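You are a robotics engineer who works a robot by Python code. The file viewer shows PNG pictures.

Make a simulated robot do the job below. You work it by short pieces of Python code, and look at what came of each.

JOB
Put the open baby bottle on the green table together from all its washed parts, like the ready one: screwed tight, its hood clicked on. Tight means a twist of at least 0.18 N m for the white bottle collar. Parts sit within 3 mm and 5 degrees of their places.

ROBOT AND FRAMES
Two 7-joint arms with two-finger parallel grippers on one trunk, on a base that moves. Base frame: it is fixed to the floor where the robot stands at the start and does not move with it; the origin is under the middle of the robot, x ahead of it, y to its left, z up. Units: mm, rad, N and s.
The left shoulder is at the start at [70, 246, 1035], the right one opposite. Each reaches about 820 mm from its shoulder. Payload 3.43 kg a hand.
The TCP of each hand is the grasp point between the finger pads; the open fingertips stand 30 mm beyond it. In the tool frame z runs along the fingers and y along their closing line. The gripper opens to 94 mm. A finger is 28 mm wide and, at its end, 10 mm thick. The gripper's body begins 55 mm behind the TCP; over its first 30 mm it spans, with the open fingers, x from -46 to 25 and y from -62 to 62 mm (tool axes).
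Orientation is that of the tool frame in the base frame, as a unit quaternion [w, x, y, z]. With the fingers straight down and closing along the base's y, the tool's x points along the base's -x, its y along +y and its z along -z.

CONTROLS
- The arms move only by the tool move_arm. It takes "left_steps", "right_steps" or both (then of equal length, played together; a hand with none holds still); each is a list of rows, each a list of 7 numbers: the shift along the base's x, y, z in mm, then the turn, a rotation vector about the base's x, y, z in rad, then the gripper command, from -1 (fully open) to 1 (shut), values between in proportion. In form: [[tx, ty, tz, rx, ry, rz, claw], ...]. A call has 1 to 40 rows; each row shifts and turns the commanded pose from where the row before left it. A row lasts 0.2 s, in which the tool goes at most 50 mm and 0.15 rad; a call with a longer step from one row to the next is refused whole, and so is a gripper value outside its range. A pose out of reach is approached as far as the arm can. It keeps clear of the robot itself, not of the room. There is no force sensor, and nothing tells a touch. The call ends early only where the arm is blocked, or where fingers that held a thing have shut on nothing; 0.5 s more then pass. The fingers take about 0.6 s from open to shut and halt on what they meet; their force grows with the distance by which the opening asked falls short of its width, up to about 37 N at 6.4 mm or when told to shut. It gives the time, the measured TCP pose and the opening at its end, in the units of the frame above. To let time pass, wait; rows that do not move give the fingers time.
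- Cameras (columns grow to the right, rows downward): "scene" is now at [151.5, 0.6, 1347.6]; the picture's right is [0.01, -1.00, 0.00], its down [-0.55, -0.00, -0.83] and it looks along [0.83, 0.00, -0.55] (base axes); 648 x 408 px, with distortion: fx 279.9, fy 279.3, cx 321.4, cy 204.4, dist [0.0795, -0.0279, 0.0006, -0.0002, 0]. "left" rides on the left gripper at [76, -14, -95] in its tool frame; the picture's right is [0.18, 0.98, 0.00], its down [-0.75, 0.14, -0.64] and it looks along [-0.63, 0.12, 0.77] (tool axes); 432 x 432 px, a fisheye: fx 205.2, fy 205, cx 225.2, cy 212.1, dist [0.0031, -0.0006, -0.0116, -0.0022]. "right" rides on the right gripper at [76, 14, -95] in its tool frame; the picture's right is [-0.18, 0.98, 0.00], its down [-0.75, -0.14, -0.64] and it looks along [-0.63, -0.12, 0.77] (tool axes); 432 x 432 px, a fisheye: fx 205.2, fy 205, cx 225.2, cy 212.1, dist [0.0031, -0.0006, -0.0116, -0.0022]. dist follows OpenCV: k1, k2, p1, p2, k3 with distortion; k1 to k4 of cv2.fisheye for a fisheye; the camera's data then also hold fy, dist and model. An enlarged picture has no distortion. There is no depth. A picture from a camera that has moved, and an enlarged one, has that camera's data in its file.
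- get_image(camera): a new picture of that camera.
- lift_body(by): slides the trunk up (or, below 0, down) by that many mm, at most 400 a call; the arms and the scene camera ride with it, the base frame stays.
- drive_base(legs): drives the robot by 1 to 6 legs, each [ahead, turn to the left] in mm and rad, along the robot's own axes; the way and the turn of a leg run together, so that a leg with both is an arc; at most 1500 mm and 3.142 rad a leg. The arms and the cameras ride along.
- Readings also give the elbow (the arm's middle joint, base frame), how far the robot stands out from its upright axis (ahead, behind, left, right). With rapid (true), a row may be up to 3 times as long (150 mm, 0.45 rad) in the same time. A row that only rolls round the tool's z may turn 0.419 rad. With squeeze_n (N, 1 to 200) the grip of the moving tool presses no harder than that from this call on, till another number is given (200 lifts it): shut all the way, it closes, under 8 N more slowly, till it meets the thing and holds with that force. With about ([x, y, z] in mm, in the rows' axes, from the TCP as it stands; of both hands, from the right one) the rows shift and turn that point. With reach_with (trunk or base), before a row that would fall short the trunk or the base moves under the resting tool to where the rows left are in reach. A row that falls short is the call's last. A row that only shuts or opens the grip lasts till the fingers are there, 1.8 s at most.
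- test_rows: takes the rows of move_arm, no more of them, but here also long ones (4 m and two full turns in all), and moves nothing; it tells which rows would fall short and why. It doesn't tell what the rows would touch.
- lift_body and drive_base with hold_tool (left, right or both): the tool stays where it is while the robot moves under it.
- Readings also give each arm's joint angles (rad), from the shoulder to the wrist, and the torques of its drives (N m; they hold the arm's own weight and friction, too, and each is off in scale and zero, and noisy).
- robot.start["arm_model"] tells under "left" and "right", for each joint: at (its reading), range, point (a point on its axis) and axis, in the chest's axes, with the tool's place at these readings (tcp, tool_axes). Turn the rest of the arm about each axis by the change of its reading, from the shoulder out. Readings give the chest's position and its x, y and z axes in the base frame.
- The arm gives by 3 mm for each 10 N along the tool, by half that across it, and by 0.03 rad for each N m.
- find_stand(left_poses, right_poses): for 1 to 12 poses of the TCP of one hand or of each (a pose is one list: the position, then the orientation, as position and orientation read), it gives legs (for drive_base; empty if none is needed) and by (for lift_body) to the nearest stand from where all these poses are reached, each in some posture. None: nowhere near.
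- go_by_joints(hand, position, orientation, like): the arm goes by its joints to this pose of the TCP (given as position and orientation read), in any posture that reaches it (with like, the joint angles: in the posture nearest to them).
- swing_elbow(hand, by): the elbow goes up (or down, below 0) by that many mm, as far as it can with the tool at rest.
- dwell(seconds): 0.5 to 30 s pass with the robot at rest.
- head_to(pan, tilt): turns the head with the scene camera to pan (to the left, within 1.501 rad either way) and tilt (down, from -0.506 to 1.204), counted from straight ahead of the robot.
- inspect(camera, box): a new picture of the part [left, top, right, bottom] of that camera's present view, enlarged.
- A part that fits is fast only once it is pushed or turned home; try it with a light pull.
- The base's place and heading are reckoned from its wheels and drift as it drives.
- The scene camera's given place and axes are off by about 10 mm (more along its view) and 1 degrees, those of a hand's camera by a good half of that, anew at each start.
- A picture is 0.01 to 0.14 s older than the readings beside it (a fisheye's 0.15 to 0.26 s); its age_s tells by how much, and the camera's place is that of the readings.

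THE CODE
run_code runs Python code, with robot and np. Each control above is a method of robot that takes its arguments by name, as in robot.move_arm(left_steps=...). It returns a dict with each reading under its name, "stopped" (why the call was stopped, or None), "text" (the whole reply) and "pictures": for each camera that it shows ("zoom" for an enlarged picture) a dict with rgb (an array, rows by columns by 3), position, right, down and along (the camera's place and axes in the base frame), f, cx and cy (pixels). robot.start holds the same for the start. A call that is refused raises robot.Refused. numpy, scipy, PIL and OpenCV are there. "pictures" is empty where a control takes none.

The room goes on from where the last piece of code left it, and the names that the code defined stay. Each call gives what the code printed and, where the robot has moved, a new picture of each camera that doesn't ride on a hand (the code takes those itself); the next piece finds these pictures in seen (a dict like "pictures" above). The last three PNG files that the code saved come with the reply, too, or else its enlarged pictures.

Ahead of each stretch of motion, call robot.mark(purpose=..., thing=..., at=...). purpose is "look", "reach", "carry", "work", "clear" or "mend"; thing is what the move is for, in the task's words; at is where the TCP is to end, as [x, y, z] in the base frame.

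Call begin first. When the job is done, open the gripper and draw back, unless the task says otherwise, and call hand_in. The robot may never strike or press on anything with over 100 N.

Request:
begin()

```text
The code runs in /workdir/runs/start0.
time_s: 0.0
left_position: [388.6, 171.0, 1143.1]
left_orientation: [0.0, -0.001, 1.0, 0.0]
left_gripper_width: 93.8
left_joint angles: [2.747, 0.714, 1.056, 1.775, 1.669, 2.194, -3.002]
left_joint torques: [12.46, -2.34, 3.84, -3.94, -0.01, 0.01, -0.03]
left_elbow: [176.8, 419.6, 1245.0]
right_position: [400.9, -132.3, 1131.5]
right_orientation: [0.001, 0.0, 1.0, 0.0]
right_gripper_width: 94.2
right_joint angles: [2.632, 0.621, 1.145, 1.721, 1.679, 2.138, -2.904]
right_joint torques: [11.6, -0.98, 5.51, -4.98, 0.09, 0.04, -0.05]
right_elbow: [204.9, -395.2, 1250.8]
trunk travel left (down, up): [-615.0, 225.0]
robot x, y, heading: [1.1, 1.4, -0.003]
stands out: [459.0, 272.0, 494.0, 469.0]
chest position: [-0.6, 0.5, 1035.2]
chest axes: [[1.0, 0.0, -0.0001], [0.0, 1.0, 0.0], [0.0001, 0.0, 1.0]]
head pan, tilt: [0.005, 0.586]
at 0 s; pictures: scene
```

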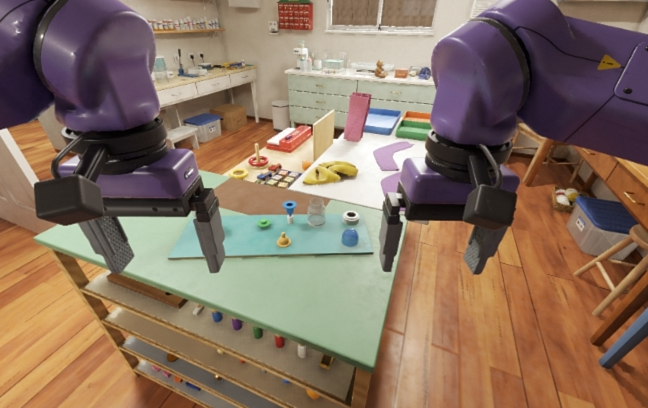

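```python
from PIL import Image
print(robot.start.keys())
print(robot.start['text'])
print(robot.start['arm_model'])
r=robot.inspect(camera='scene',box=[240,180,380,268])
p=r['pictures']['zoom']
print({k:v for k,v in p.items() if k!='rgb'},p['rgb'].shape)
Image.fromarray(p['rgb']).save('a.png')
r=robot.get_image(camera='left');Image.fromarray(r['pictures']['left']['rgb']).save('b.png')
r=robot.get_image(camera='right');Image.fromarray(r['pictures']['right']['rgb']).save('c.png')
```

```text
dict_keys(['stopped', 'text', 'time_s', 'left_position', 'left_orientation', 'left_gripper_width', 'left_joint angles', 'left_joint torques', 'left_elbow', 'right_position', 'right_orientation', 'right_gripper_width', 'right_joint angles', 'right_joint torques', 'right_elbow', 'trunk travel left (down, up)', 'robot x, y, heading', 'stands out', 'chest position', 'chest axes', 'head pan, tilt', 'pictures', 'arm_model'])
time_s: 0.0
left_position: [388.6, 171.0, 1143.1]
left_orientation: [0.0, -0.001, 1.0, 0.0]
left_gripper_width: 93.8
left_joint angles: [2.747, 0.714, 1.056, 1.775, 1.669, 2.194, -3.002]
left_joint torques: [12.46, -2.34, 3.84, -3.94, -0.01, 0.01, -0.03]
left_elbow: [176.8, 419.6, 1245.0]
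right_position: [400.9, -132.3, 1131.5]
right_orientation: [0.001, 0.0, 1.0, 0.0]
right_gripper_width: 94.2
right_joint angles: [2.632, 0.621, 1.145, 1.721, 1.679, 2.138, -2.904]
right_joint torques: [11.6, -0.98, 5.51, -4.98, 0.09, 0.04, -0.05]
right_elbow: [204.9, -395.2, 1250.8]
trunk travel left (down, up): [-615.0, 225.0]
robot x, y, heading: [1.1, 1.4, -0.003]
stands out: [459.0, 272.0, 494.0, 469.0]
chest position: [-0.6, 0.5, 1035.2]
chest axes: [[1.0, 0.0, -0.0001], [0.0, 1.0, 0.0], [0.0001, 0.0, 1.0]]
head pan, tilt: [0.005, 0.586]
{'left': {'at': [2.74715, 0.71367, 1.05558, 1.77448, 1.66836, 2.19458, -3.00144], 'range': [[-1.15192, 2.96706], [-0.40143, 2.56563], [-2.56563, 2.56563], [0.03491, 2.51327], [-2.86234, 2.86234], [-2.86234, 2.86234], [-3.00197, 3.00197]], 'point': [[69.9, 177.1, 0.1], [69.9, 246.3, 0.1], [95.1, 303.1, 60.7], [174.0, 416.3, 212.2], [250.8, 348.2, 254.6], [387.5, 171.6, 297.4], [387.6, 171.6, 242.4]], 'axis': [[0.0, -1.0, 0.0], [-0.9232, 0.0, 0.3843], [-0.2905, -0.6545, -0.698], [0.6794, 0.3726, -0.6321], [-0.6011, 0.7767, -0.1883], [0.1193, 0.8576, 0.5003], [-0.0009, 0.0, 1.0]], 'slides': [False, False, False, False, False, False, False], 'tcp': [387.7, 171.6, 107.4], 'tool_axes': [[-1.0, -0.0014, -0.0009], [-0.0014, 1.0, 0.0], [0.0009, 0.0, -1.0]]}, 'right': {'at': [2.63196, 0.62169, 1.14546, 1.72072, 1.67901, 2.13838, -2.90388], 'range': [[-1.15192, 2.96706], [-0.40143, 2.56563], [-2.56563, 2.56563], [0.03491, 2.51327], [-2.86234, 2.86234], [-2.86234, 2.86234], [-3.00197, 3.00197]], 'point': [[69.9, -177.1, 0.1], [69.9, -246.3, 0.1], [104.3, -296.9, 61.7], [203.0, -393.0, 213.3], [276.6, -319.1, 251.7], [402.3, -132.8, 286.5], [402.3, -132.8, 231.5]], 'axis': [[0.0, -1.0, 0.0], [0.873, 0.0, -0.4877], [0.3965, -0.5825, 0.7096], [-0.678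, 0.3354, 0.6541], [0.5529, 0.8191, 0.153], [-0.2039, 0.8417, -0.5], [0.0, 0.0002, -1.0]], 'slides': [False, False, False, False, False, False, False], 'tcp': [402.3, -132.8, 96.5], 'tool_axes': [[-1.0, 0.0001, 0.0], [0.0001, 1.0, 0.0002], [0.0, 0.0002, -1.0]]}}
{'position': array([1.5150e+02, 6.0000e-01, 1.3476e+03]), 'right': array([ 0.0056, -1.    ,  0.    ]), 'down': array([-0.5537, -0.0031, -0.8327]), 'along': array([ 0.8327,  0.0046, -0.5538]), 'f': 1302.6, 'cx': 376.1, 'cy': 114.3, 'age_s': 0.054} (411, 648, 3)
at 0 s; pictures: a.png, b.png, c.png
```

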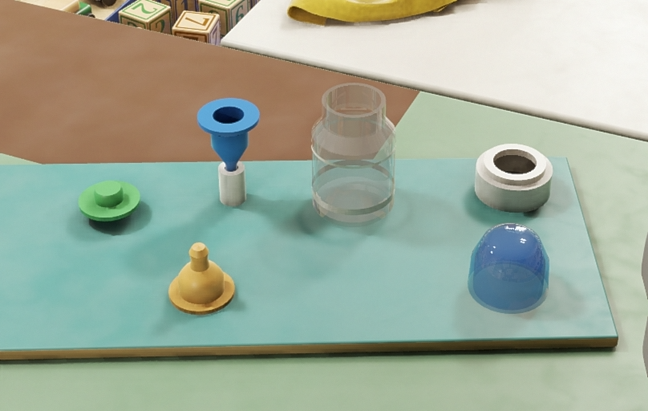

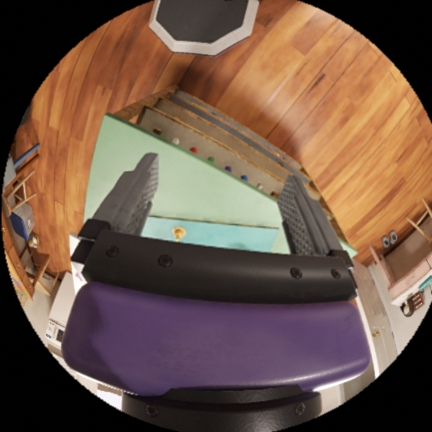

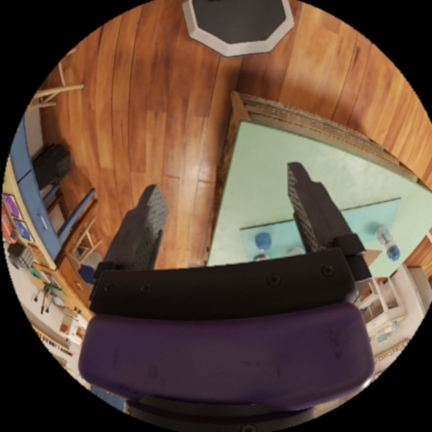

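```python
import cv2
def zoom(cam,box,name=None):
    r=robot.inspect(camera=cam,box=list(box))
    p=r['pictures']['zoom']
    if name: Image.fromarray(p['rgb']).save(name)
    return p
z1=zoom('right',[340,190,420,270],'a.png')
z2=zoom('scene',[250,192,340,252],'b.png')
z3=zoom('scene',[295,192,385,252],'c.png')
print({k:v for k,v in z1.items() if k!='rgb'},z1['rgb'].shape)
```

```text
{'position': array([ 326.8, -119.5, 1226.1]), 'right': array([1.841e-01, 9.829e-01, 7.000e-04]), 'down': array([ 0.7537, -0.1416,  0.6419]), 'along': array([ 0.631 , -0.1176, -0.7668]), 'f': 495.8, 'cx': -311.4, 'cy': 145.6, 'age_s': 0.231} (432, 432, 3)
at 0 s; pictures: a.png, b.png, c.png
```

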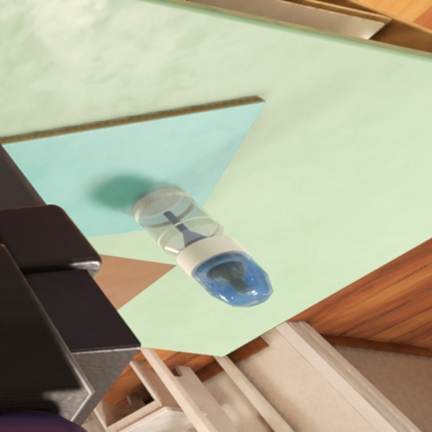

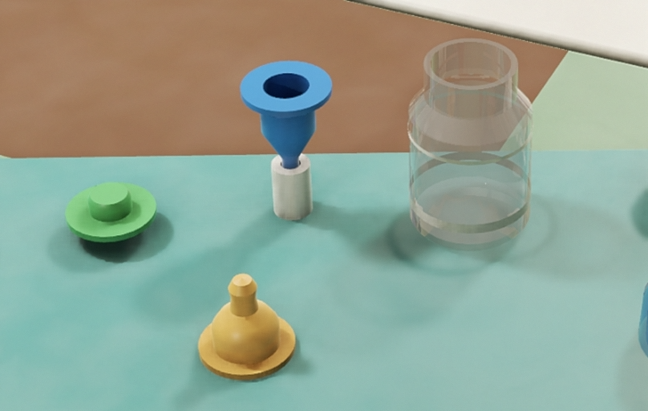

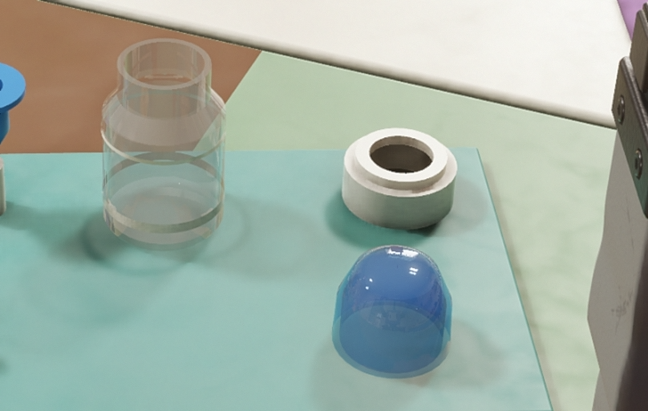

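```python
def ray(p,u,v):
    if 'dist' in p and p.get('model') is not None:
        K=np.array([[p['f'],0,p['cx']],[0,p.get('fy',p['f']),p['cy']],[0,0,1.]])
        pt=np.array([[[u,v]]],float)
        if 'fish' in str(p['model']):
            x,y=cv2.fisheye.undistortPoints(pt,K,np.array(p['dist'],float))[0,0]
        else:
            x,y=cv2.undistortPoints(pt,K,np.array(p['dist'],float))[0,0]
    else:
        x=(u-p['cx'])/p['f'];y=(v-p['cy'])/p['f']
    d=x*np.array(p['right'])+y*np.array(p['down'])+np.array(p['along'])
    return np.array(p['position'],float),d/np.linalg.norm(d)
def proj(p,P):
    P=np.atleast_2d(np.array(P,float))-np.array(p['position'])
    c=np.stack([P@np.array(p['right']),P@np.array(p['down']),P@np.array(p['along'])],1)
    if 'dist' in p and p.get('model') is not None:
        K=np.array([[p['f'],0,p['cx']],[0,p.get('fy',p['f']),p['cy']],[0,0,1.]])
        if 'fish' in str(p['model']):
            uv=cv2.fisheye.projectPoints(c[None],np.zeros(3),np.zeros(3),K,np.array(p['dist'],float))[0][0]
        else:
            uv=cv2.projectPoints(c,np.zeros(3),np.zeros(3),K,np.array(p['dist'],float))[0][:,0]
        return uv
    return np.stack([p['cx']+p['f']*c[:,0]/c[:,2],p['cy']+p['f']*c[:,1]/c[:,2]],1)
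def tri(*rays):
    A=np.zeros((3,3));b=np.zeros(3)
    for o,d in rays:
        M=np.eye(3)-np.outer(d,d);A+=M;b+=M@o
    P=np.linalg.solve(A,b)
    return P,[float(np.linalg.norm(np.cross(P-o,d))) for o,d in rays]
def onz(p,u,v,z):
    o,d=ray(p,u,v);return o+d*(z-o[2])/d[2]
np.set_printoptions(precision=2,suppress=True)
S0=robot.start['pictures']['scene']
print({k:v for k,v in S0.items() if k!='rgb'})
za=zoom('right',[225,205,305,285],'a.png')
zb=zoom('left',[150,200,290,290],'b.png')
zc=zoom('scene',[150,190,390,290],'c.png')
```

```text
{'position': array([ 151.5,    0.6, 1347.6]), 'right': array([ 0.01, -1.  ,  0.  ]), 'down': array([-0.55, -0.  , -0.83]), 'along': array([ 0.83,  0.  , -0.55]), 'f': 279.9, 'cx': 321.4, 'cy': 204.4, 'fy': 279.3, 'dist': array([ 0.08, -0.03,  0.  , -0.  ,  0.  ]), 'model': 'radial', 'age_s': 0.054}
at 0 s; pictures: a.png, b.png, c.png
```

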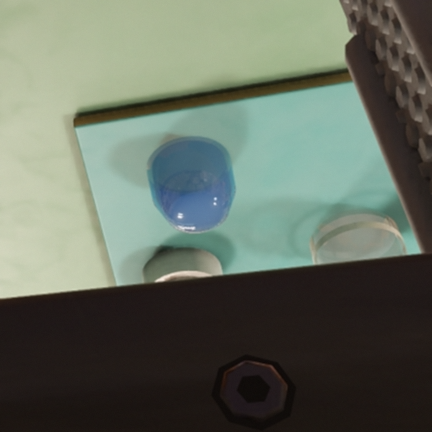

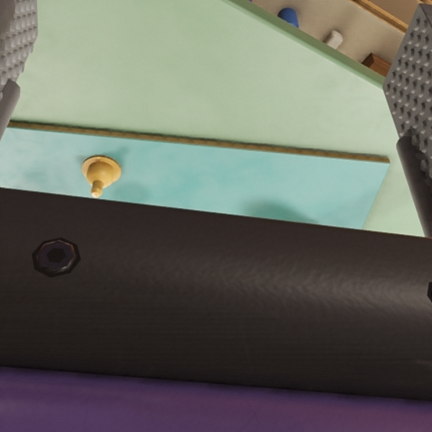

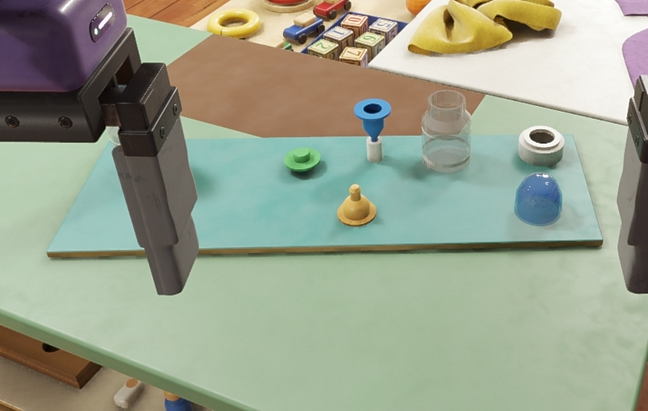

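```python
print('FR',tri(ray(za,75,127),ray(zc,602,240)))
print('FL',tri(ray(zb,389,163),ray(zc,47.5,252.5)))
print('FL',tri(ray(z1,264,101),ray(zc,47.5,252.5)))
print('FL',tri(ray(z1,264,101),ray(zb,389,163)))
print('teat',tri(ray(zb,101.5,170),ray(zc,356.5,212)))
print('teat tip',tri(ray(zb,96,193),ray(zc,355,187)))
for z in (740,760,780):
    print(z,[onz(zc,*uv,z) for uv in [(602,240),(47.5,252.5),(573,134),(356.5,212),(302,167),(374,158),(446,160),(541,155),(538,211)]])
```

```text
FR (array([ 827.41, -161.97,  718.97]), [6.140687209293082, 6.140687209293051])
FL (array([644.99, 364.69, 868.22]), [2.5488317704272485, 2.548831770427149])
FL (array([740.02, 435.74, 779.93]), [5.560870904500161, 5.560870904500045])
FL (array([710.91, 399.56, 809.09]), [6.676006960572737, 6.676006960572756])
teat (array([734.87, 106.7 , 837.15]), [1.9528265804150065, 1.9528265804152467])
teat tip (array([736.99, 106.41, 866.53]), [1.1489547725016254, 1.1489547725016838])
740 [array([ 796.38, -156.83,  740.  ]), array([772.96, 462.34, 740.  ]), array([1002.78, -148.07,  740.  ]), array([842.42, 126.88, 740.  ]), array([928.3 , 206.64, 740.  ]), array([947.73, 116.51, 740.  ]), array([944.  ,  22.96, 740.  ]), array([ 955.39, -100.81,  740.  ]), array([845.4 , -88.22, 740.  ])]
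760 [array([ 775.15, -151.65,  760.  ]), array([752.5 , 447.14, 760.  ]), array([ 974.76, -143.18,  760.  ]), array([819.68, 122.72, 760.  ]), array([902.73, 199.86, 760.  ]), array([921.52, 112.69, 760.  ]), array([917.91,  22.22, 760.  ]), array([928.93, -97.47, 760.  ]), array([822.56, -85.3 , 760.  ])]
780 [array([ 753.92, -146.46,  780.  ]), array([732.05, 431.94, 780.  ]), array([ 946.74, -138.28,  780.  ]), array([796.93, 118.56, 780.  ]), array([877.16, 193.07, 780.  ]), array([895.32, 108.88, 780.  ]), array([891.83,  21.48, 780.  ]), array([902.47, -94.13, 780.  ]), array([799.72, -82.37, 780.  ])]
at 0 s; pictures: none, as the robot has not moved
```

```python
R0=robot.get_image(camera='right')['pictures']['right'];L0=robot.get_image(camera='left')['pictures']['left']
zr=zoom('right',[200,70,290,160],'a.png')
zl=zoom('left',[70,70,190,190],'b.png')
zs=zoom('scene',[300,310,456,408],'c.png')
for z in (740,780,820):
    print(z,[onz(S0,*uv,z) for uv in [(35,237),(374,366),(408,215),(190,170)]])
```

```text
740 [array([872.24, 920.3 , 740.  ]), array([ 460.95, -106.56,  740.  ]), array([ 996.34, -313.72,  740.  ]), array([1355.48,  626.79,  740.  ])]
780 [array([824.79, 859.75, 780.  ]), array([440.58, -99.51, 780.  ]), array([ 940.72, -293.03,  780.  ]), array([1276.22,  585.57,  780.  ])]
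820 [array([777.35, 799.21, 820.  ]), array([420.21, -92.45, 820.  ]), array([ 885.1 , -272.34,  820.  ]), array([1196.96,  544.35,  820.  ])]
at 0 s; pictures: a.png, b.png, c.png
```

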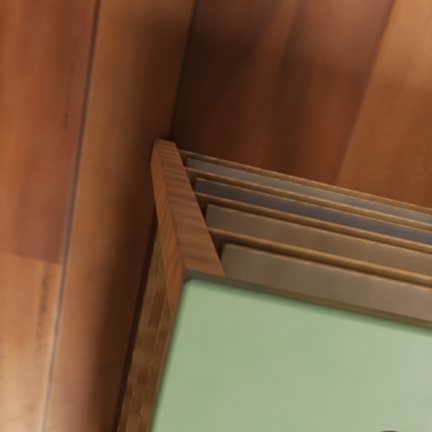

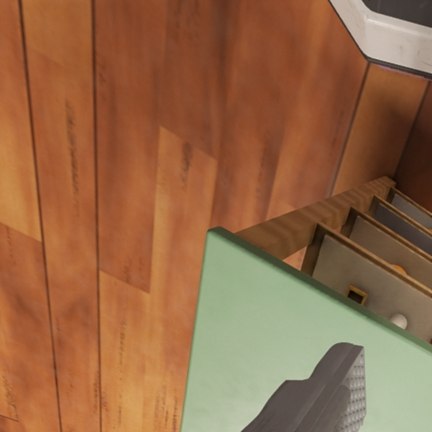

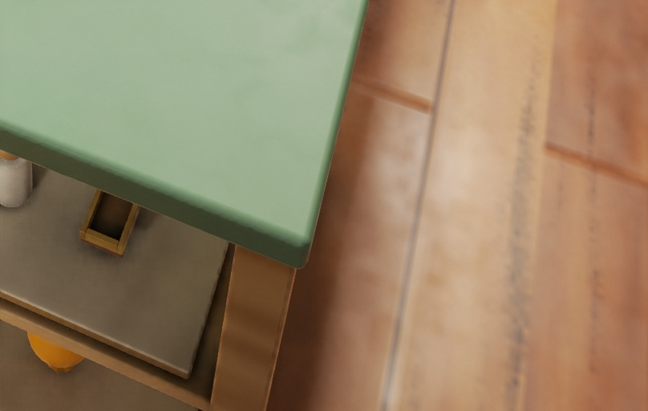

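```python
print(tri(ray(zr,185,279),ray(zl,209,231),ray(zs,308,243)))
print(tri(ray(zr,185,279),ray(zl,209,231)))
print(onz(zr,157,140,0),onz(zl,390,178,0))
print('base', [onz(R0,u,v,z) for z in (0,150,300) for u,v in [(228,55),(272,50)]])
qd=[0,0,1,0]
print(robot.find_stand(left_poses=[[860,190,810]+qd,[780,115,810]+qd,[870,20,900]+qd],right_poses=[[880,-90,810]+qd,[780,-80,810]+qd,[870,20,900]+qd]))
```

```text
(array([ 437.81, -104.56,  790.5 ]), [6.4165962353407595, 4.304229969265424, 7.9952463488481165])
(array([ 439.17, -107.89,  793.06]), [3.5769230308626465, 3.5769230308626616])
[ 462.47 -101.18    0.  ] [ 447.08 -100.13    0.  ]
base [array([244.92, -87.82,   0.  ]), array([243.44, 157.88,   0.  ]), array([254.94, -91.7 , 150.  ]), array([253.64, 123.95, 150.  ]), array([264.95, -95.57, 300.  ]), array([263.84,  90.01, 300.  ])]
{'stopped': None, 'text': 'legs: None\nby: None', 'legs': None, 'by': None, 'pictures': {}}
at 0 s; pictures: scene
```

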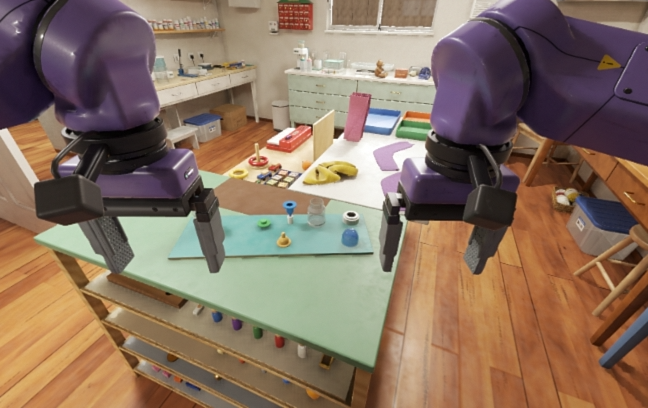

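```python
zr2=zoom('right',[170,0,310,100],'a.png')
zl2=zoom('left',[135,0,275,100],'b.png')
zs2=zoom('scene',[370,100,560,290],'c.png')
```

```text
at 0 s; pictures: a.png, b.png, c.png
```

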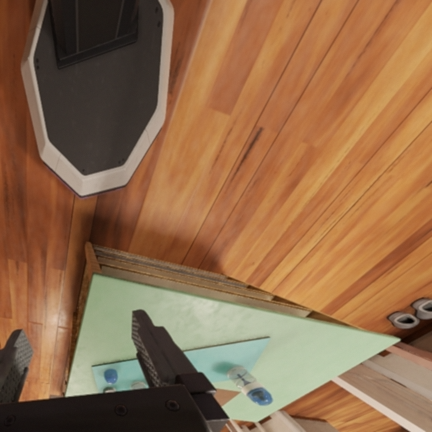

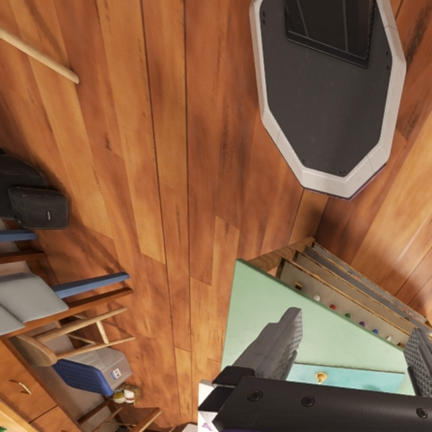

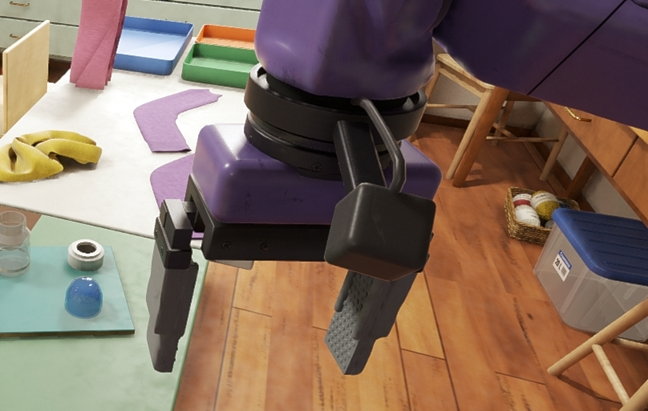

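```python
for a,b in [((80,195),(302,185)),((127,184),(349,196)),((165,119),(388,160)),((40,160),(262,122))]:
    print(tri(ray(zr2,*a),ray(zl2,*b)))
from scipy.spatial.transform import Rotation as Rot
def Rq(q): return Rot.from_quat([q[1],q[2],q[3],q[0]])
def qR(R): q=R.as_quat();return [q[3],q[0],q[1],q[2]]
AM=robot.start['arm_model']
def fk(hand,q,full=False):
    m=AM[hand];R=np.eye(3);t=np.zeros(3);pts=[]
    for i in range(7):
        a=np.array(m['axis'][i]);a=a/np.linalg.norm(a);p=np.array(m['point'][i])
        pts.append(R@p+t)
        Ri=Rot.from_rotvec(a*(q[i]-m['at'][i])).as_matrix()
        t=R@(p-Ri@p)+t;R=R@Ri
    P=R@np.array(m['tcp'])+t;O=R@np.array(m['tool_axes']).T
    return (P,O,pts) if full else (P,O)
def fkw(r,hand):
    P,O=fk(hand,r[hand+'_joint angles']);C=np.array(r['chest axes']).T
    return C@P+np.array(r['chest position']),C@O
print(fkw(robot.start,'right'))
cur=np.array(robot.start['right_position'])
stand=np.array([255,235,0])
for n,P in dict(teat=(774,114,830),green=(852,186,830),vent=(869,105,880),ventup=(866,21,990),bottle=(866,21,900),collar=(876,-91,830),hood=(777,-79,830)).items():
    d=np.array(P)-stand-cur
    print(n,robot.test_rows(right_steps=[[*d,0,0,0,-1]])['text'])
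```

```text
(array([ 254.28, -104.12,  200.71]), [6.319311901815209, 6.319311901815167])
(array([255.5 , 100.72, 221.  ]), [9.909344024778997, 9.909344024779019])
(array([118.02, 238.  , 218.27]), [2.9044610351146414, 2.9044610351146125])
(array([ 116.14, -248.51,  188.02]), [9.035507698618062, 9.035507698617975])
(array([ 401.73, -132.19, 1131.43]), array([[-1., -0., -0.],
       [-0.,  1., -0.],
       [ 0., -0., -1.]]))
teat every row is in reach
green every row is in reach
vent every row is in reach
ventup right hand would fall short: row 1 (row 1: joint 7 at its end (1 is at the shoulder); short by 150.0 mm and 0.0 rad; another posture of the arm reaches the last pose; with reach_with the robot looks for a place from which the rows are in reach)
bottle right hand would fall short: row 1 (row 1: joint 7 at its end (1 is at the shoulder); short by 54.0 mm and 0.0 rad; another posture of the arm reaches the last pose; with reach_with the robot looks for a place from which the rows are in reach)
collar right hand would fall short: row 1 (row 1: joint 7 at its end (1 is at the shoulder); short by 174.0 mm and 0.0 rad; another posture of the arm reaches the last pose; with reach_with the robot looks for a place from which the rows are in reach)
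hood every row is in reach
at 0 s; pictures: scene
```

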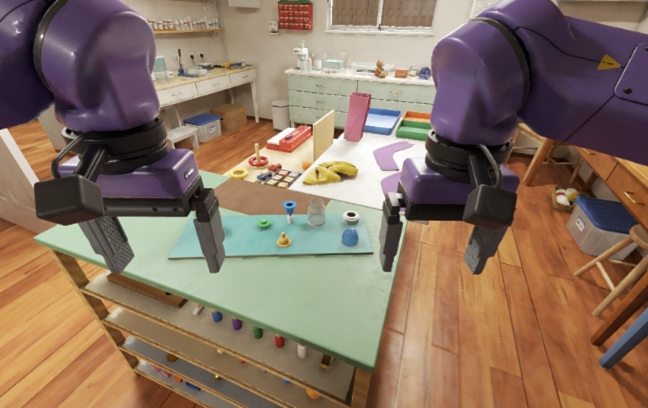

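```python
E=[(onz(zr,185,279,790),onz(zr2,400,339,790)),(onz(zl,209,231,790),onz(zl,431,345,790)),(onz(zl,209,231,790),onz(zb,383,84,790)),(onz(zs,308,243,790),onz(S0,34,237,790))]
def drv(legs,x=1.1,y=1.4,h=-0.003):
    for d,t in legs:
        c=d*np.sinc(t/2/np.pi);x+=c*np.cos(h+t/2);y+=c*np.sin(h+t/2);h+=t
    return np.array([x,y,h])
legs=[[30,0.86],[307,0],[30,-0.857]]
s=drv(legs);print(s)
for a,b in E:
    t=(b-a)[:2];t/=np.linalg.norm(t);n=np.array([t[1],-t[0]])
    print(a,b,np.degrees(np.arctan2(n[1],n[0])),(a[:2]-s[:2])@n)
def up(p,box,k,name):
    im=Image.fromarray(p['rgb']).crop(box);im=im.resize((im.width*k,im.height*k),Image.BICUBIC);im.save(name)
zrd=zoom('right',[362,218,408,264],'a.png')
up(z2,(40,20,360,400),3,'b.png')
up(z3,(80,20,480,400),3,'c.png')
```

```text
[255.03 257.59   0.  ]
[ 443.69 -107.73  790.  ] [823.47 847.65 790.  ] -21.67851177804012 310.2650624294068
[ 436.31 -109.22  790.  ] [512.53 113.01 790.  ] -18.930556906203336 290.47379352368085
[ 436.31 -109.22  790.  ] [617.69 363.9  790.  ] -20.9751808874488 300.56982507986675
[433.3  -97.46 790.  ] [812.94 847.44 790.  ] -21.88931927807768 297.7864185798274
at 0 s; pictures: a.png, b.png, c.png
```

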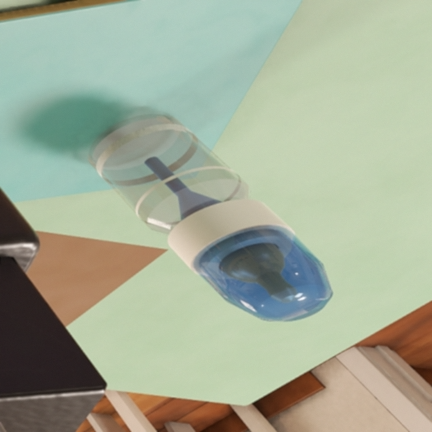

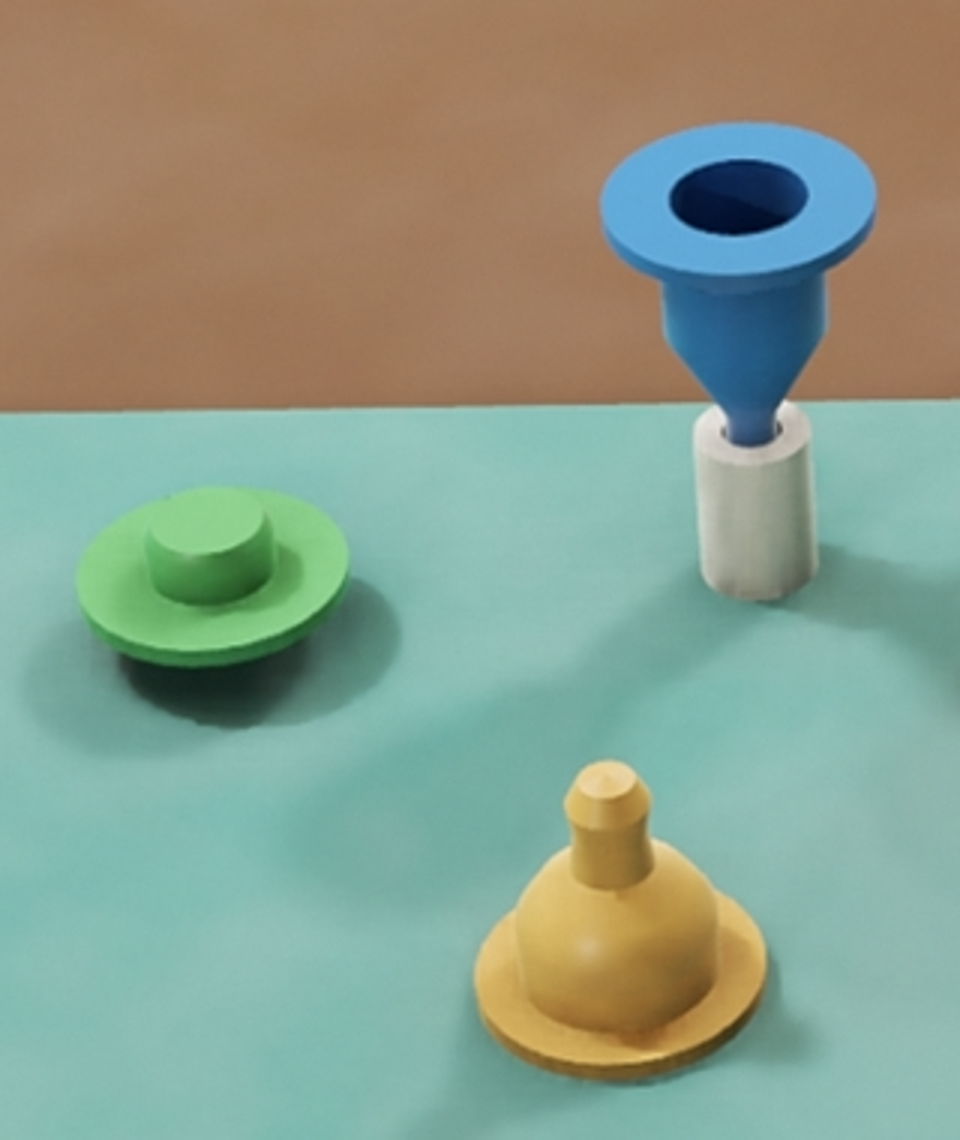

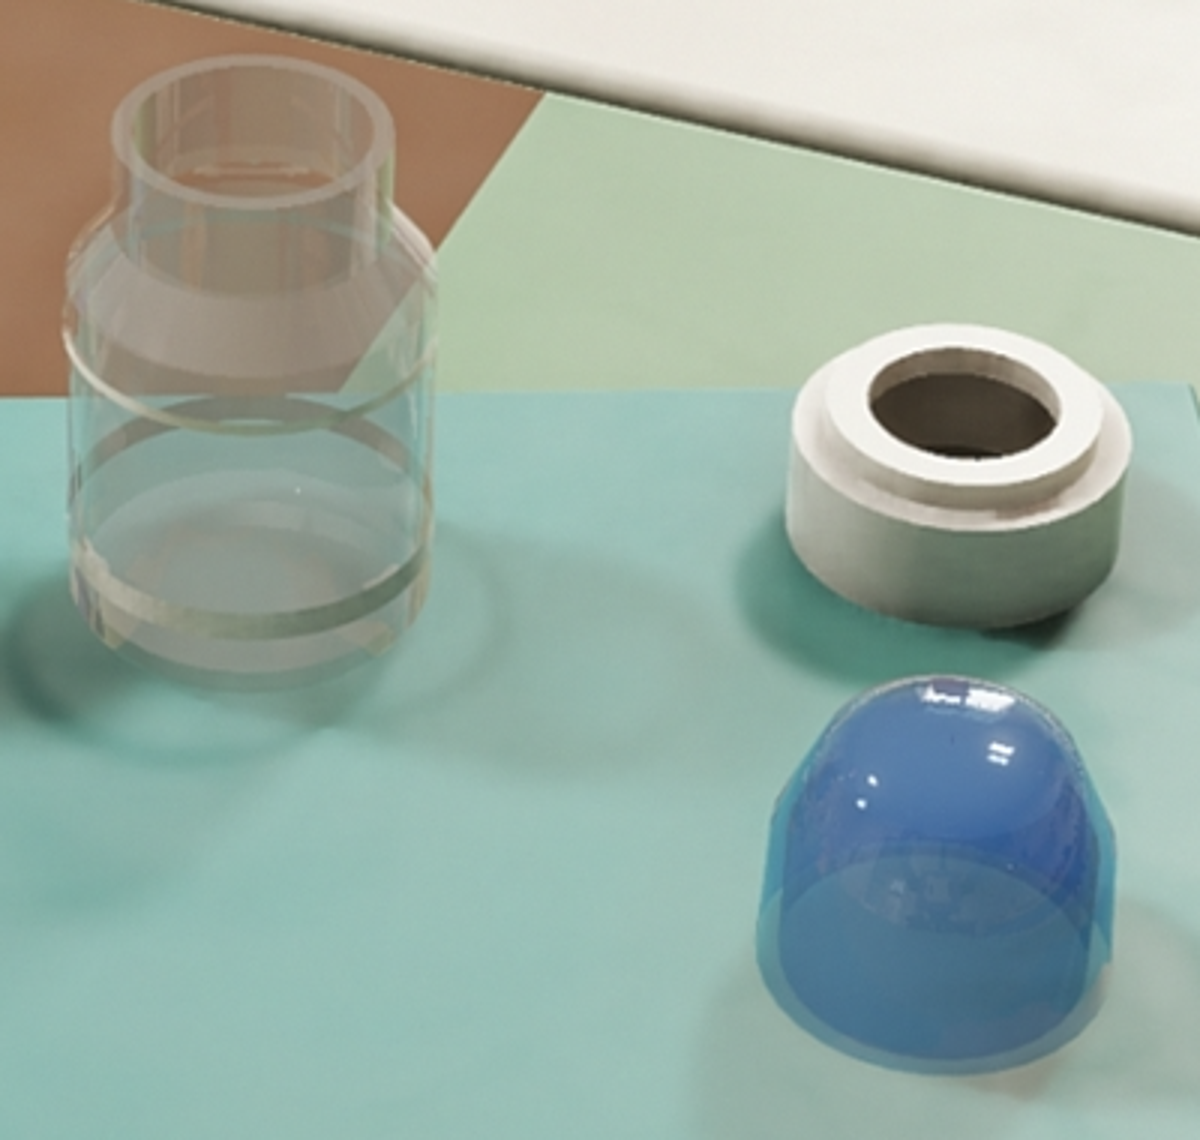

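```python
fsR=zoom('scene',[370,185,520,285],'a.png')
fsL=zoom('scene',[25,140,245,285],'b.png')
frR=zoom('right',[80,130,380,300],'c.png')
frL=zoom('left',[70,120,370,300])
r0=robot.get_image(camera='scene');print(r0['text'])
```

```text
taken
at 0 s; pictures: a.png, b.png, c.png
```

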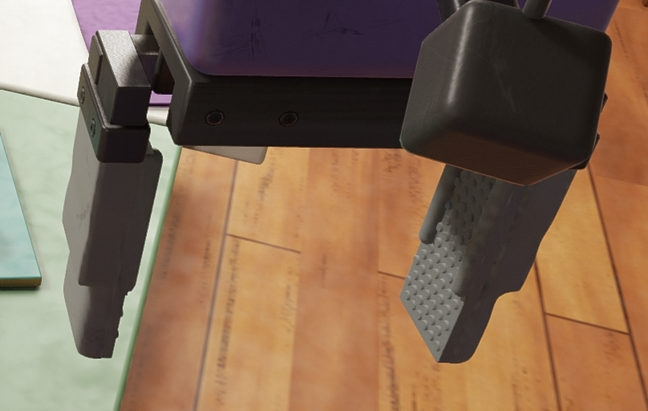

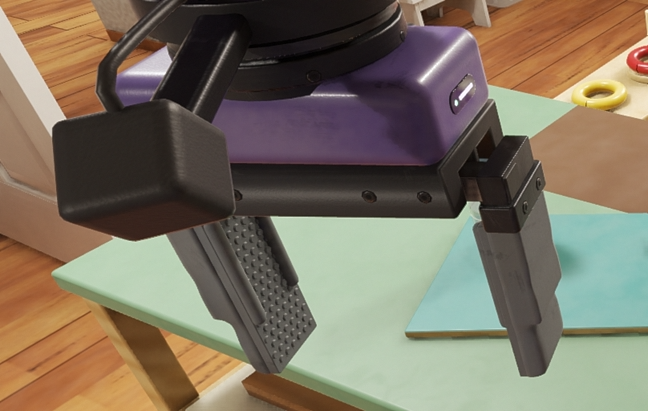

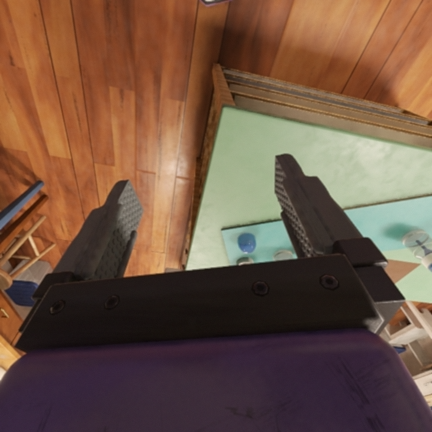

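```python
robot.mark(purpose='reach',thing='baby bottle parts on the green table',at=[655,124,1131])
r=robot.drive_base(legs=legs);print(r['text'])
r=robot.head_to(pan=-0.33,tilt=0.80);print(r['text'])
```

```text
time_s: 6.7
left_position: [632.6, 438.4, 1143.3]
left_orientation: [-0.001, -0.012, 1.0, 0.001]
left_gripper_width: 93.8
left_joint angles: [2.747, 0.714, 1.056, 1.773, 1.669, 2.194, -3.002]
left_joint torques: [12.81, -1.84, 4.13, -3.58, 0.01, -0.03, -0.06]
left_elbow: [414.7, 674.9, 1245.6]
right_position: [654.2, 134.3, 1132.2]
right_orientation: [-0.001, -0.012, 1.0, 0.0]
right_gripper_width: 94.2
right_joint angles: [2.632, 0.623, 1.147, 1.723, 1.679, 2.136, -2.902]
right_joint torques: [11.12, -1.06, 5.64, -5.11, 0.01, 0.03, 0.0]
right_elbow: [463.0, -131.6, 1249.3]
trunk travel left (down, up): [-615.0, 225.0]
robot x, y, heading: [251.1, 259.8, 0.03]
stands out: [458.0, 272.0, 494.0, 469.0]
chest position: [249.3, 257.0, 1035.9]
chest axes: [[0.9997, 0.0255, 0.0002], [-0.0255, 0.9997, -0.0004], [-0.0002, 0.0004, 1.0]]
head pan, tilt: [0.005, 0.586]
time_s: 7.9
left_position: [632.8, 438.3, 1143.3]
left_orientation: [0.0, -0.014, 1.0, 0.0]
left_gripper_width: 93.8
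left_joint angles: [2.745, 0.714, 1.056, 1.773, 1.669, 2.194, -3.002]
left_joint torques: [12.59, -2.61, 4.22, -3.81, 0.02, 0.02, -0.05]
left_elbow: [412.9, 676.9, 1244.6]
right_position: [654.7, 134.2, 1132.0]
right_orientation: [-0.001, -0.012, 1.0, 0.0]
right_gripper_width: 94.2
right_joint angles: [2.632, 0.623, 1.147, 1.723, 1.679, 2.138, -2.902]
right_joint torques: [11.77, -0.79, 5.47, -5.06, 0.05, 0.02, 0.05]
right_elbow: [463.0, -131.6, 1249.3]
trunk travel left (down, up): [-615.0, 225.0]
robot x, y, heading: [251.1, 259.8, 0.03]
stands out: [458.0, 272.0, 494.0, 469.0]
chest position: [249.6, 256.6, 1035.9]
chest axes: [[0.9996, 0.0265, -0.0001], [-0.0265, 0.9996, 0.0], [0.0001, 0.0, 1.0]]
head pan, tilt: [-0.332, 0.799]
at 8 s; pictures: scene
```

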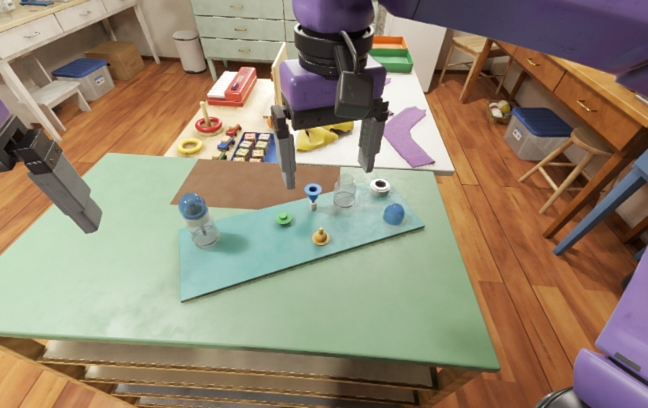

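```python
r1=r
S1=seen['scene']
s1a=zoom('scene',[146,186,254,254]);up(s1a,(150,0,500,411),3,'a.png')
s1b=zoom('scene',[262,180,370,248]);up(s1b,(0,0,648,408),2,'b.png')
s1c=zoom('scene',[318,166,426,234]);up(s1c,(0,0,648,408),2,'c.png')
s1d=zoom('scene',[170,150,440,320])
print({k:v for k,v in s1b.items() if k!='rgb'},s1b['rgb'].shape)
```

```text
{'position': array([ 386.8,  230.8, 1327.1]), 'right': array([-0.3 , -0.95,  0.  ]), 'down': array([-0.68,  0.21, -0.7 ]), 'along': array([ 0.67, -0.21, -0.72]), 'f': 1684.6, 'cx': 356.1, 'cy': 147.5, 'age_s': 0.031} (411, 648, 3)
at 8 s; pictures: a.png, b.png, c.png
```

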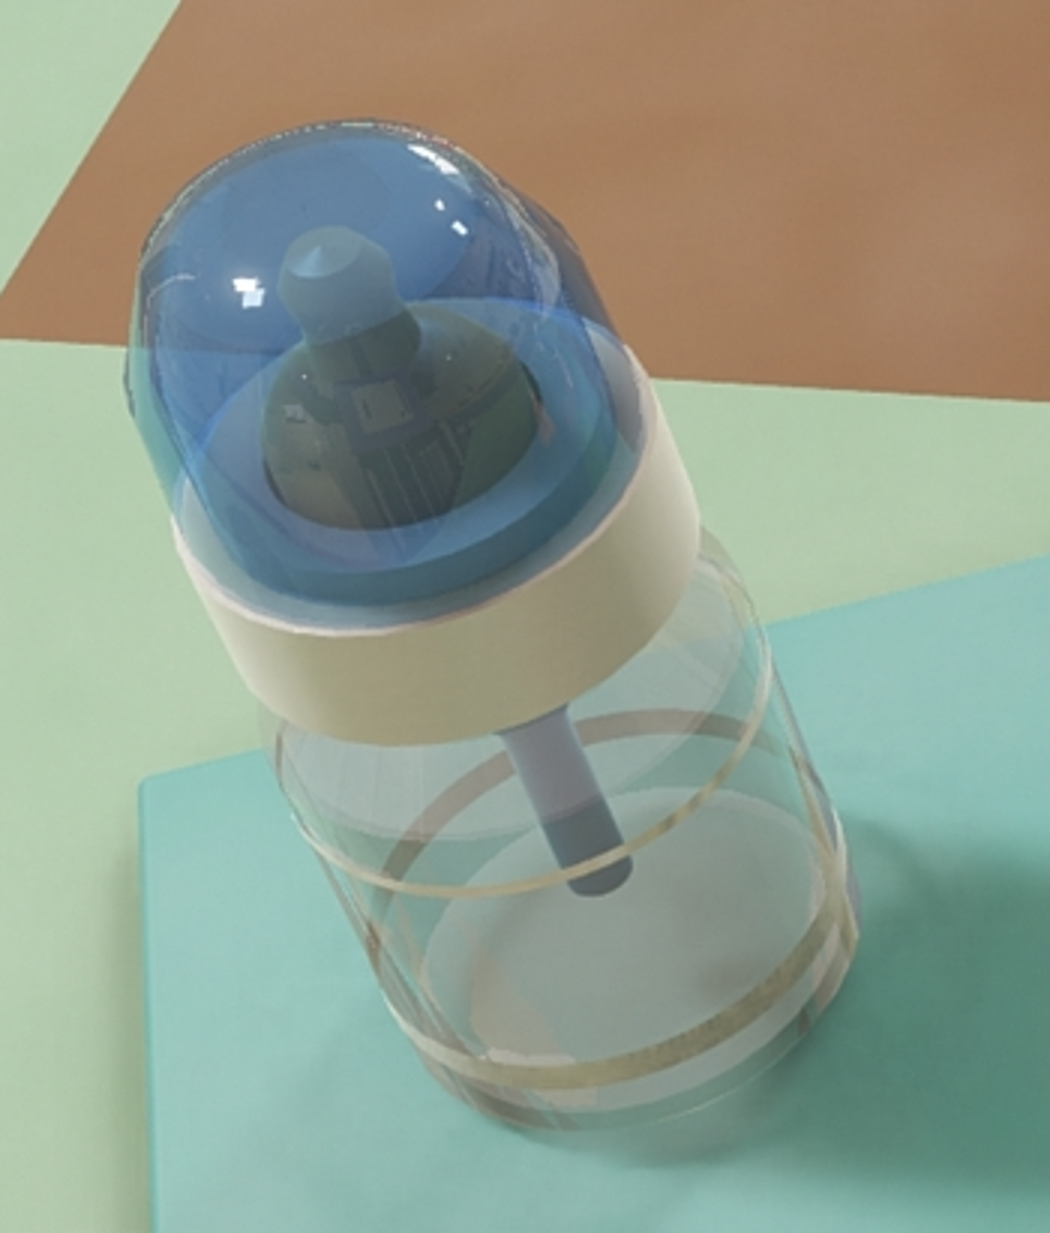

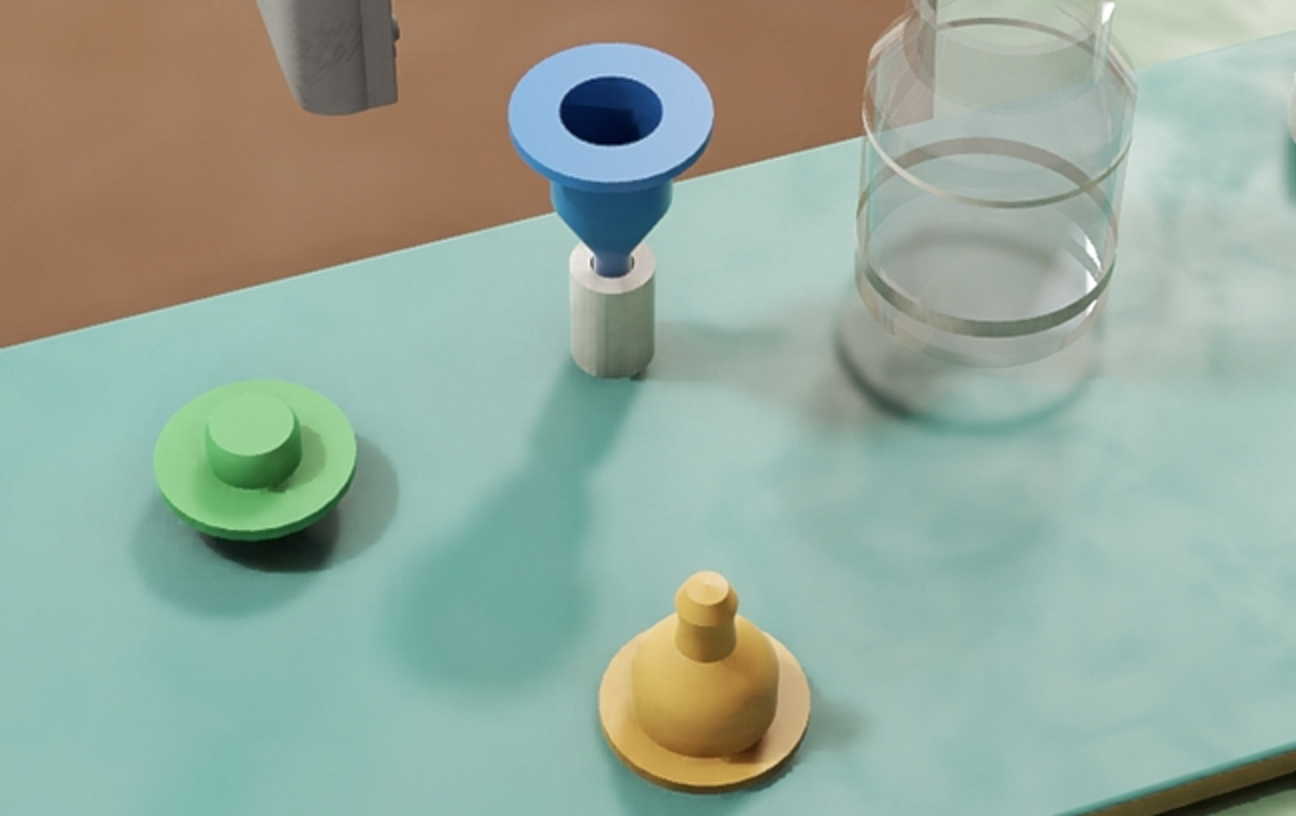

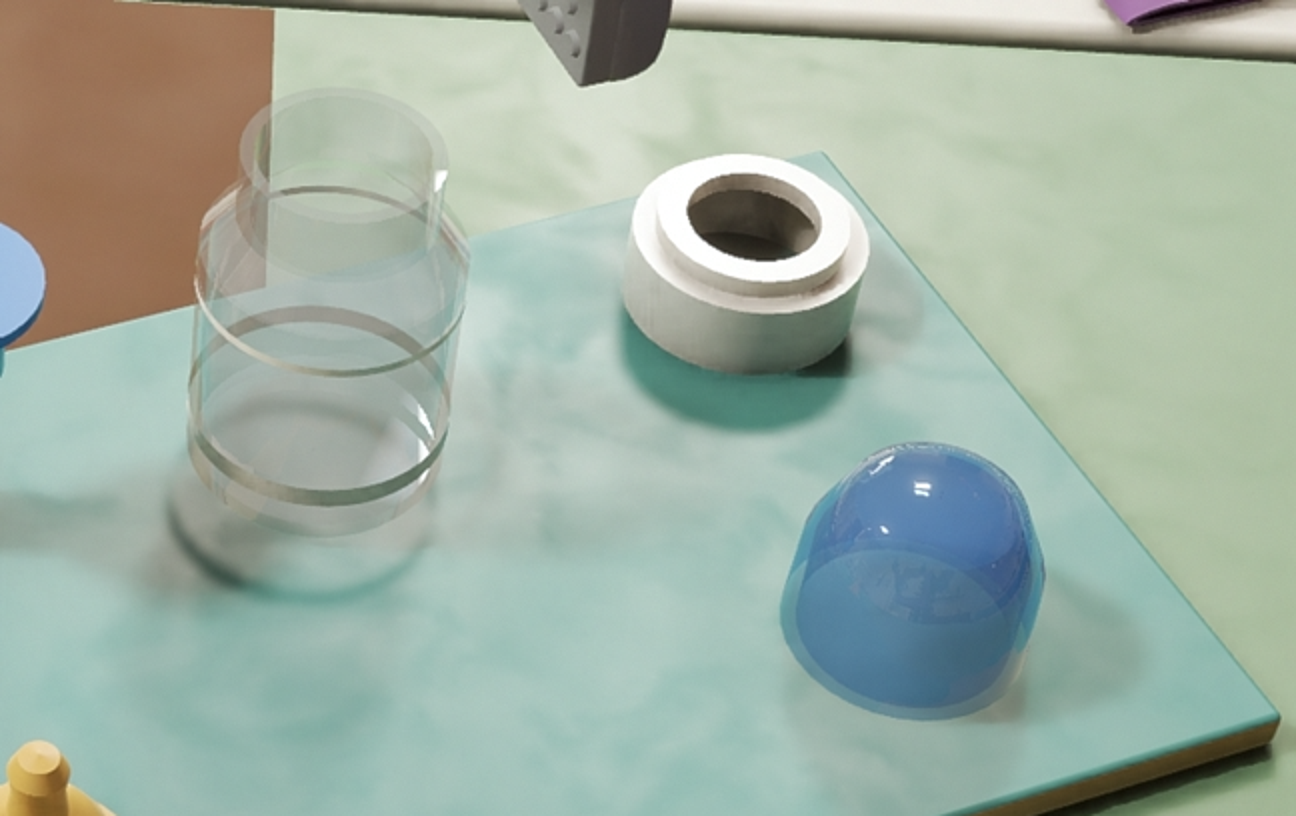

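```python
def zoomat(cam,P,half,full=None,name=None,k=2):
    if full is None: full=robot.get_image(camera=cam)['pictures'][cam]
    u,v=proj(full,P)[0];H,W=full['rgb'].shape[:2]
    hw=half;hh=half*H/W
    u=min(max(u,hw),W-hw);v=min(max(v,hh),H-hh)
    p=zoom(cam,[int(round(u-hw)),int(round(v-hh)),int(round(u+hw)),int(round(v+hh))])
    if name: up(p,(0,0,p['rgb'].shape[1],p['rgb'].shape[0]),k,name)
    return p
R1=robot.get_image(camera='right')['pictures']['right'];L1=robot.get_image(camera='left')['pictures']['left']
up(R1,(0,0,432,432),2,'a.png');up(L1,(0,0,432,432),2,'b.png')
r1a=zoomat('right',[830,60,820],70,R1,'c.png')
print('vent',tri(ray(s1b,611/2,111/2),ray(z2,40+739/3,20+198/3)))
print('green',tri(ray(s1b,251/2,424/2),ray(z2,40+207/3,20+520/3)))
print('teat',tri(ray(s1b,707/2,586/2),ray(z2,40+607/3,20+776/3)))
print('collar',tri(ray(s1c,754/2,217/2),ray(z3,80+964/3,20+403/3)))
print('bottle',tri(ray(s1c,344/2,154/2),ray(z3,80+253/3,20+131/3)))
```

```text
vent (array([863.94, 101.66, 872.62]), [0.14743647467629742, 0.14743647467635468])
green (array([845.66, 183.06, 826.14]), [0.14258755253233737, 0.142587552532307])
teat (array([766.5 , 112.17, 841.61]), [0.2897276465770082, 0.28972764657695826])
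collar (array([879.35, -90.69, 824.77]), [0.12231941505473054, 0.12231941505499822])
bottle (array([859.83,  19.05, 887.41]), [0.21960891798254245, 0.21960891798269577])
at 8 s; pictures: a.png, b.png, c.png
```

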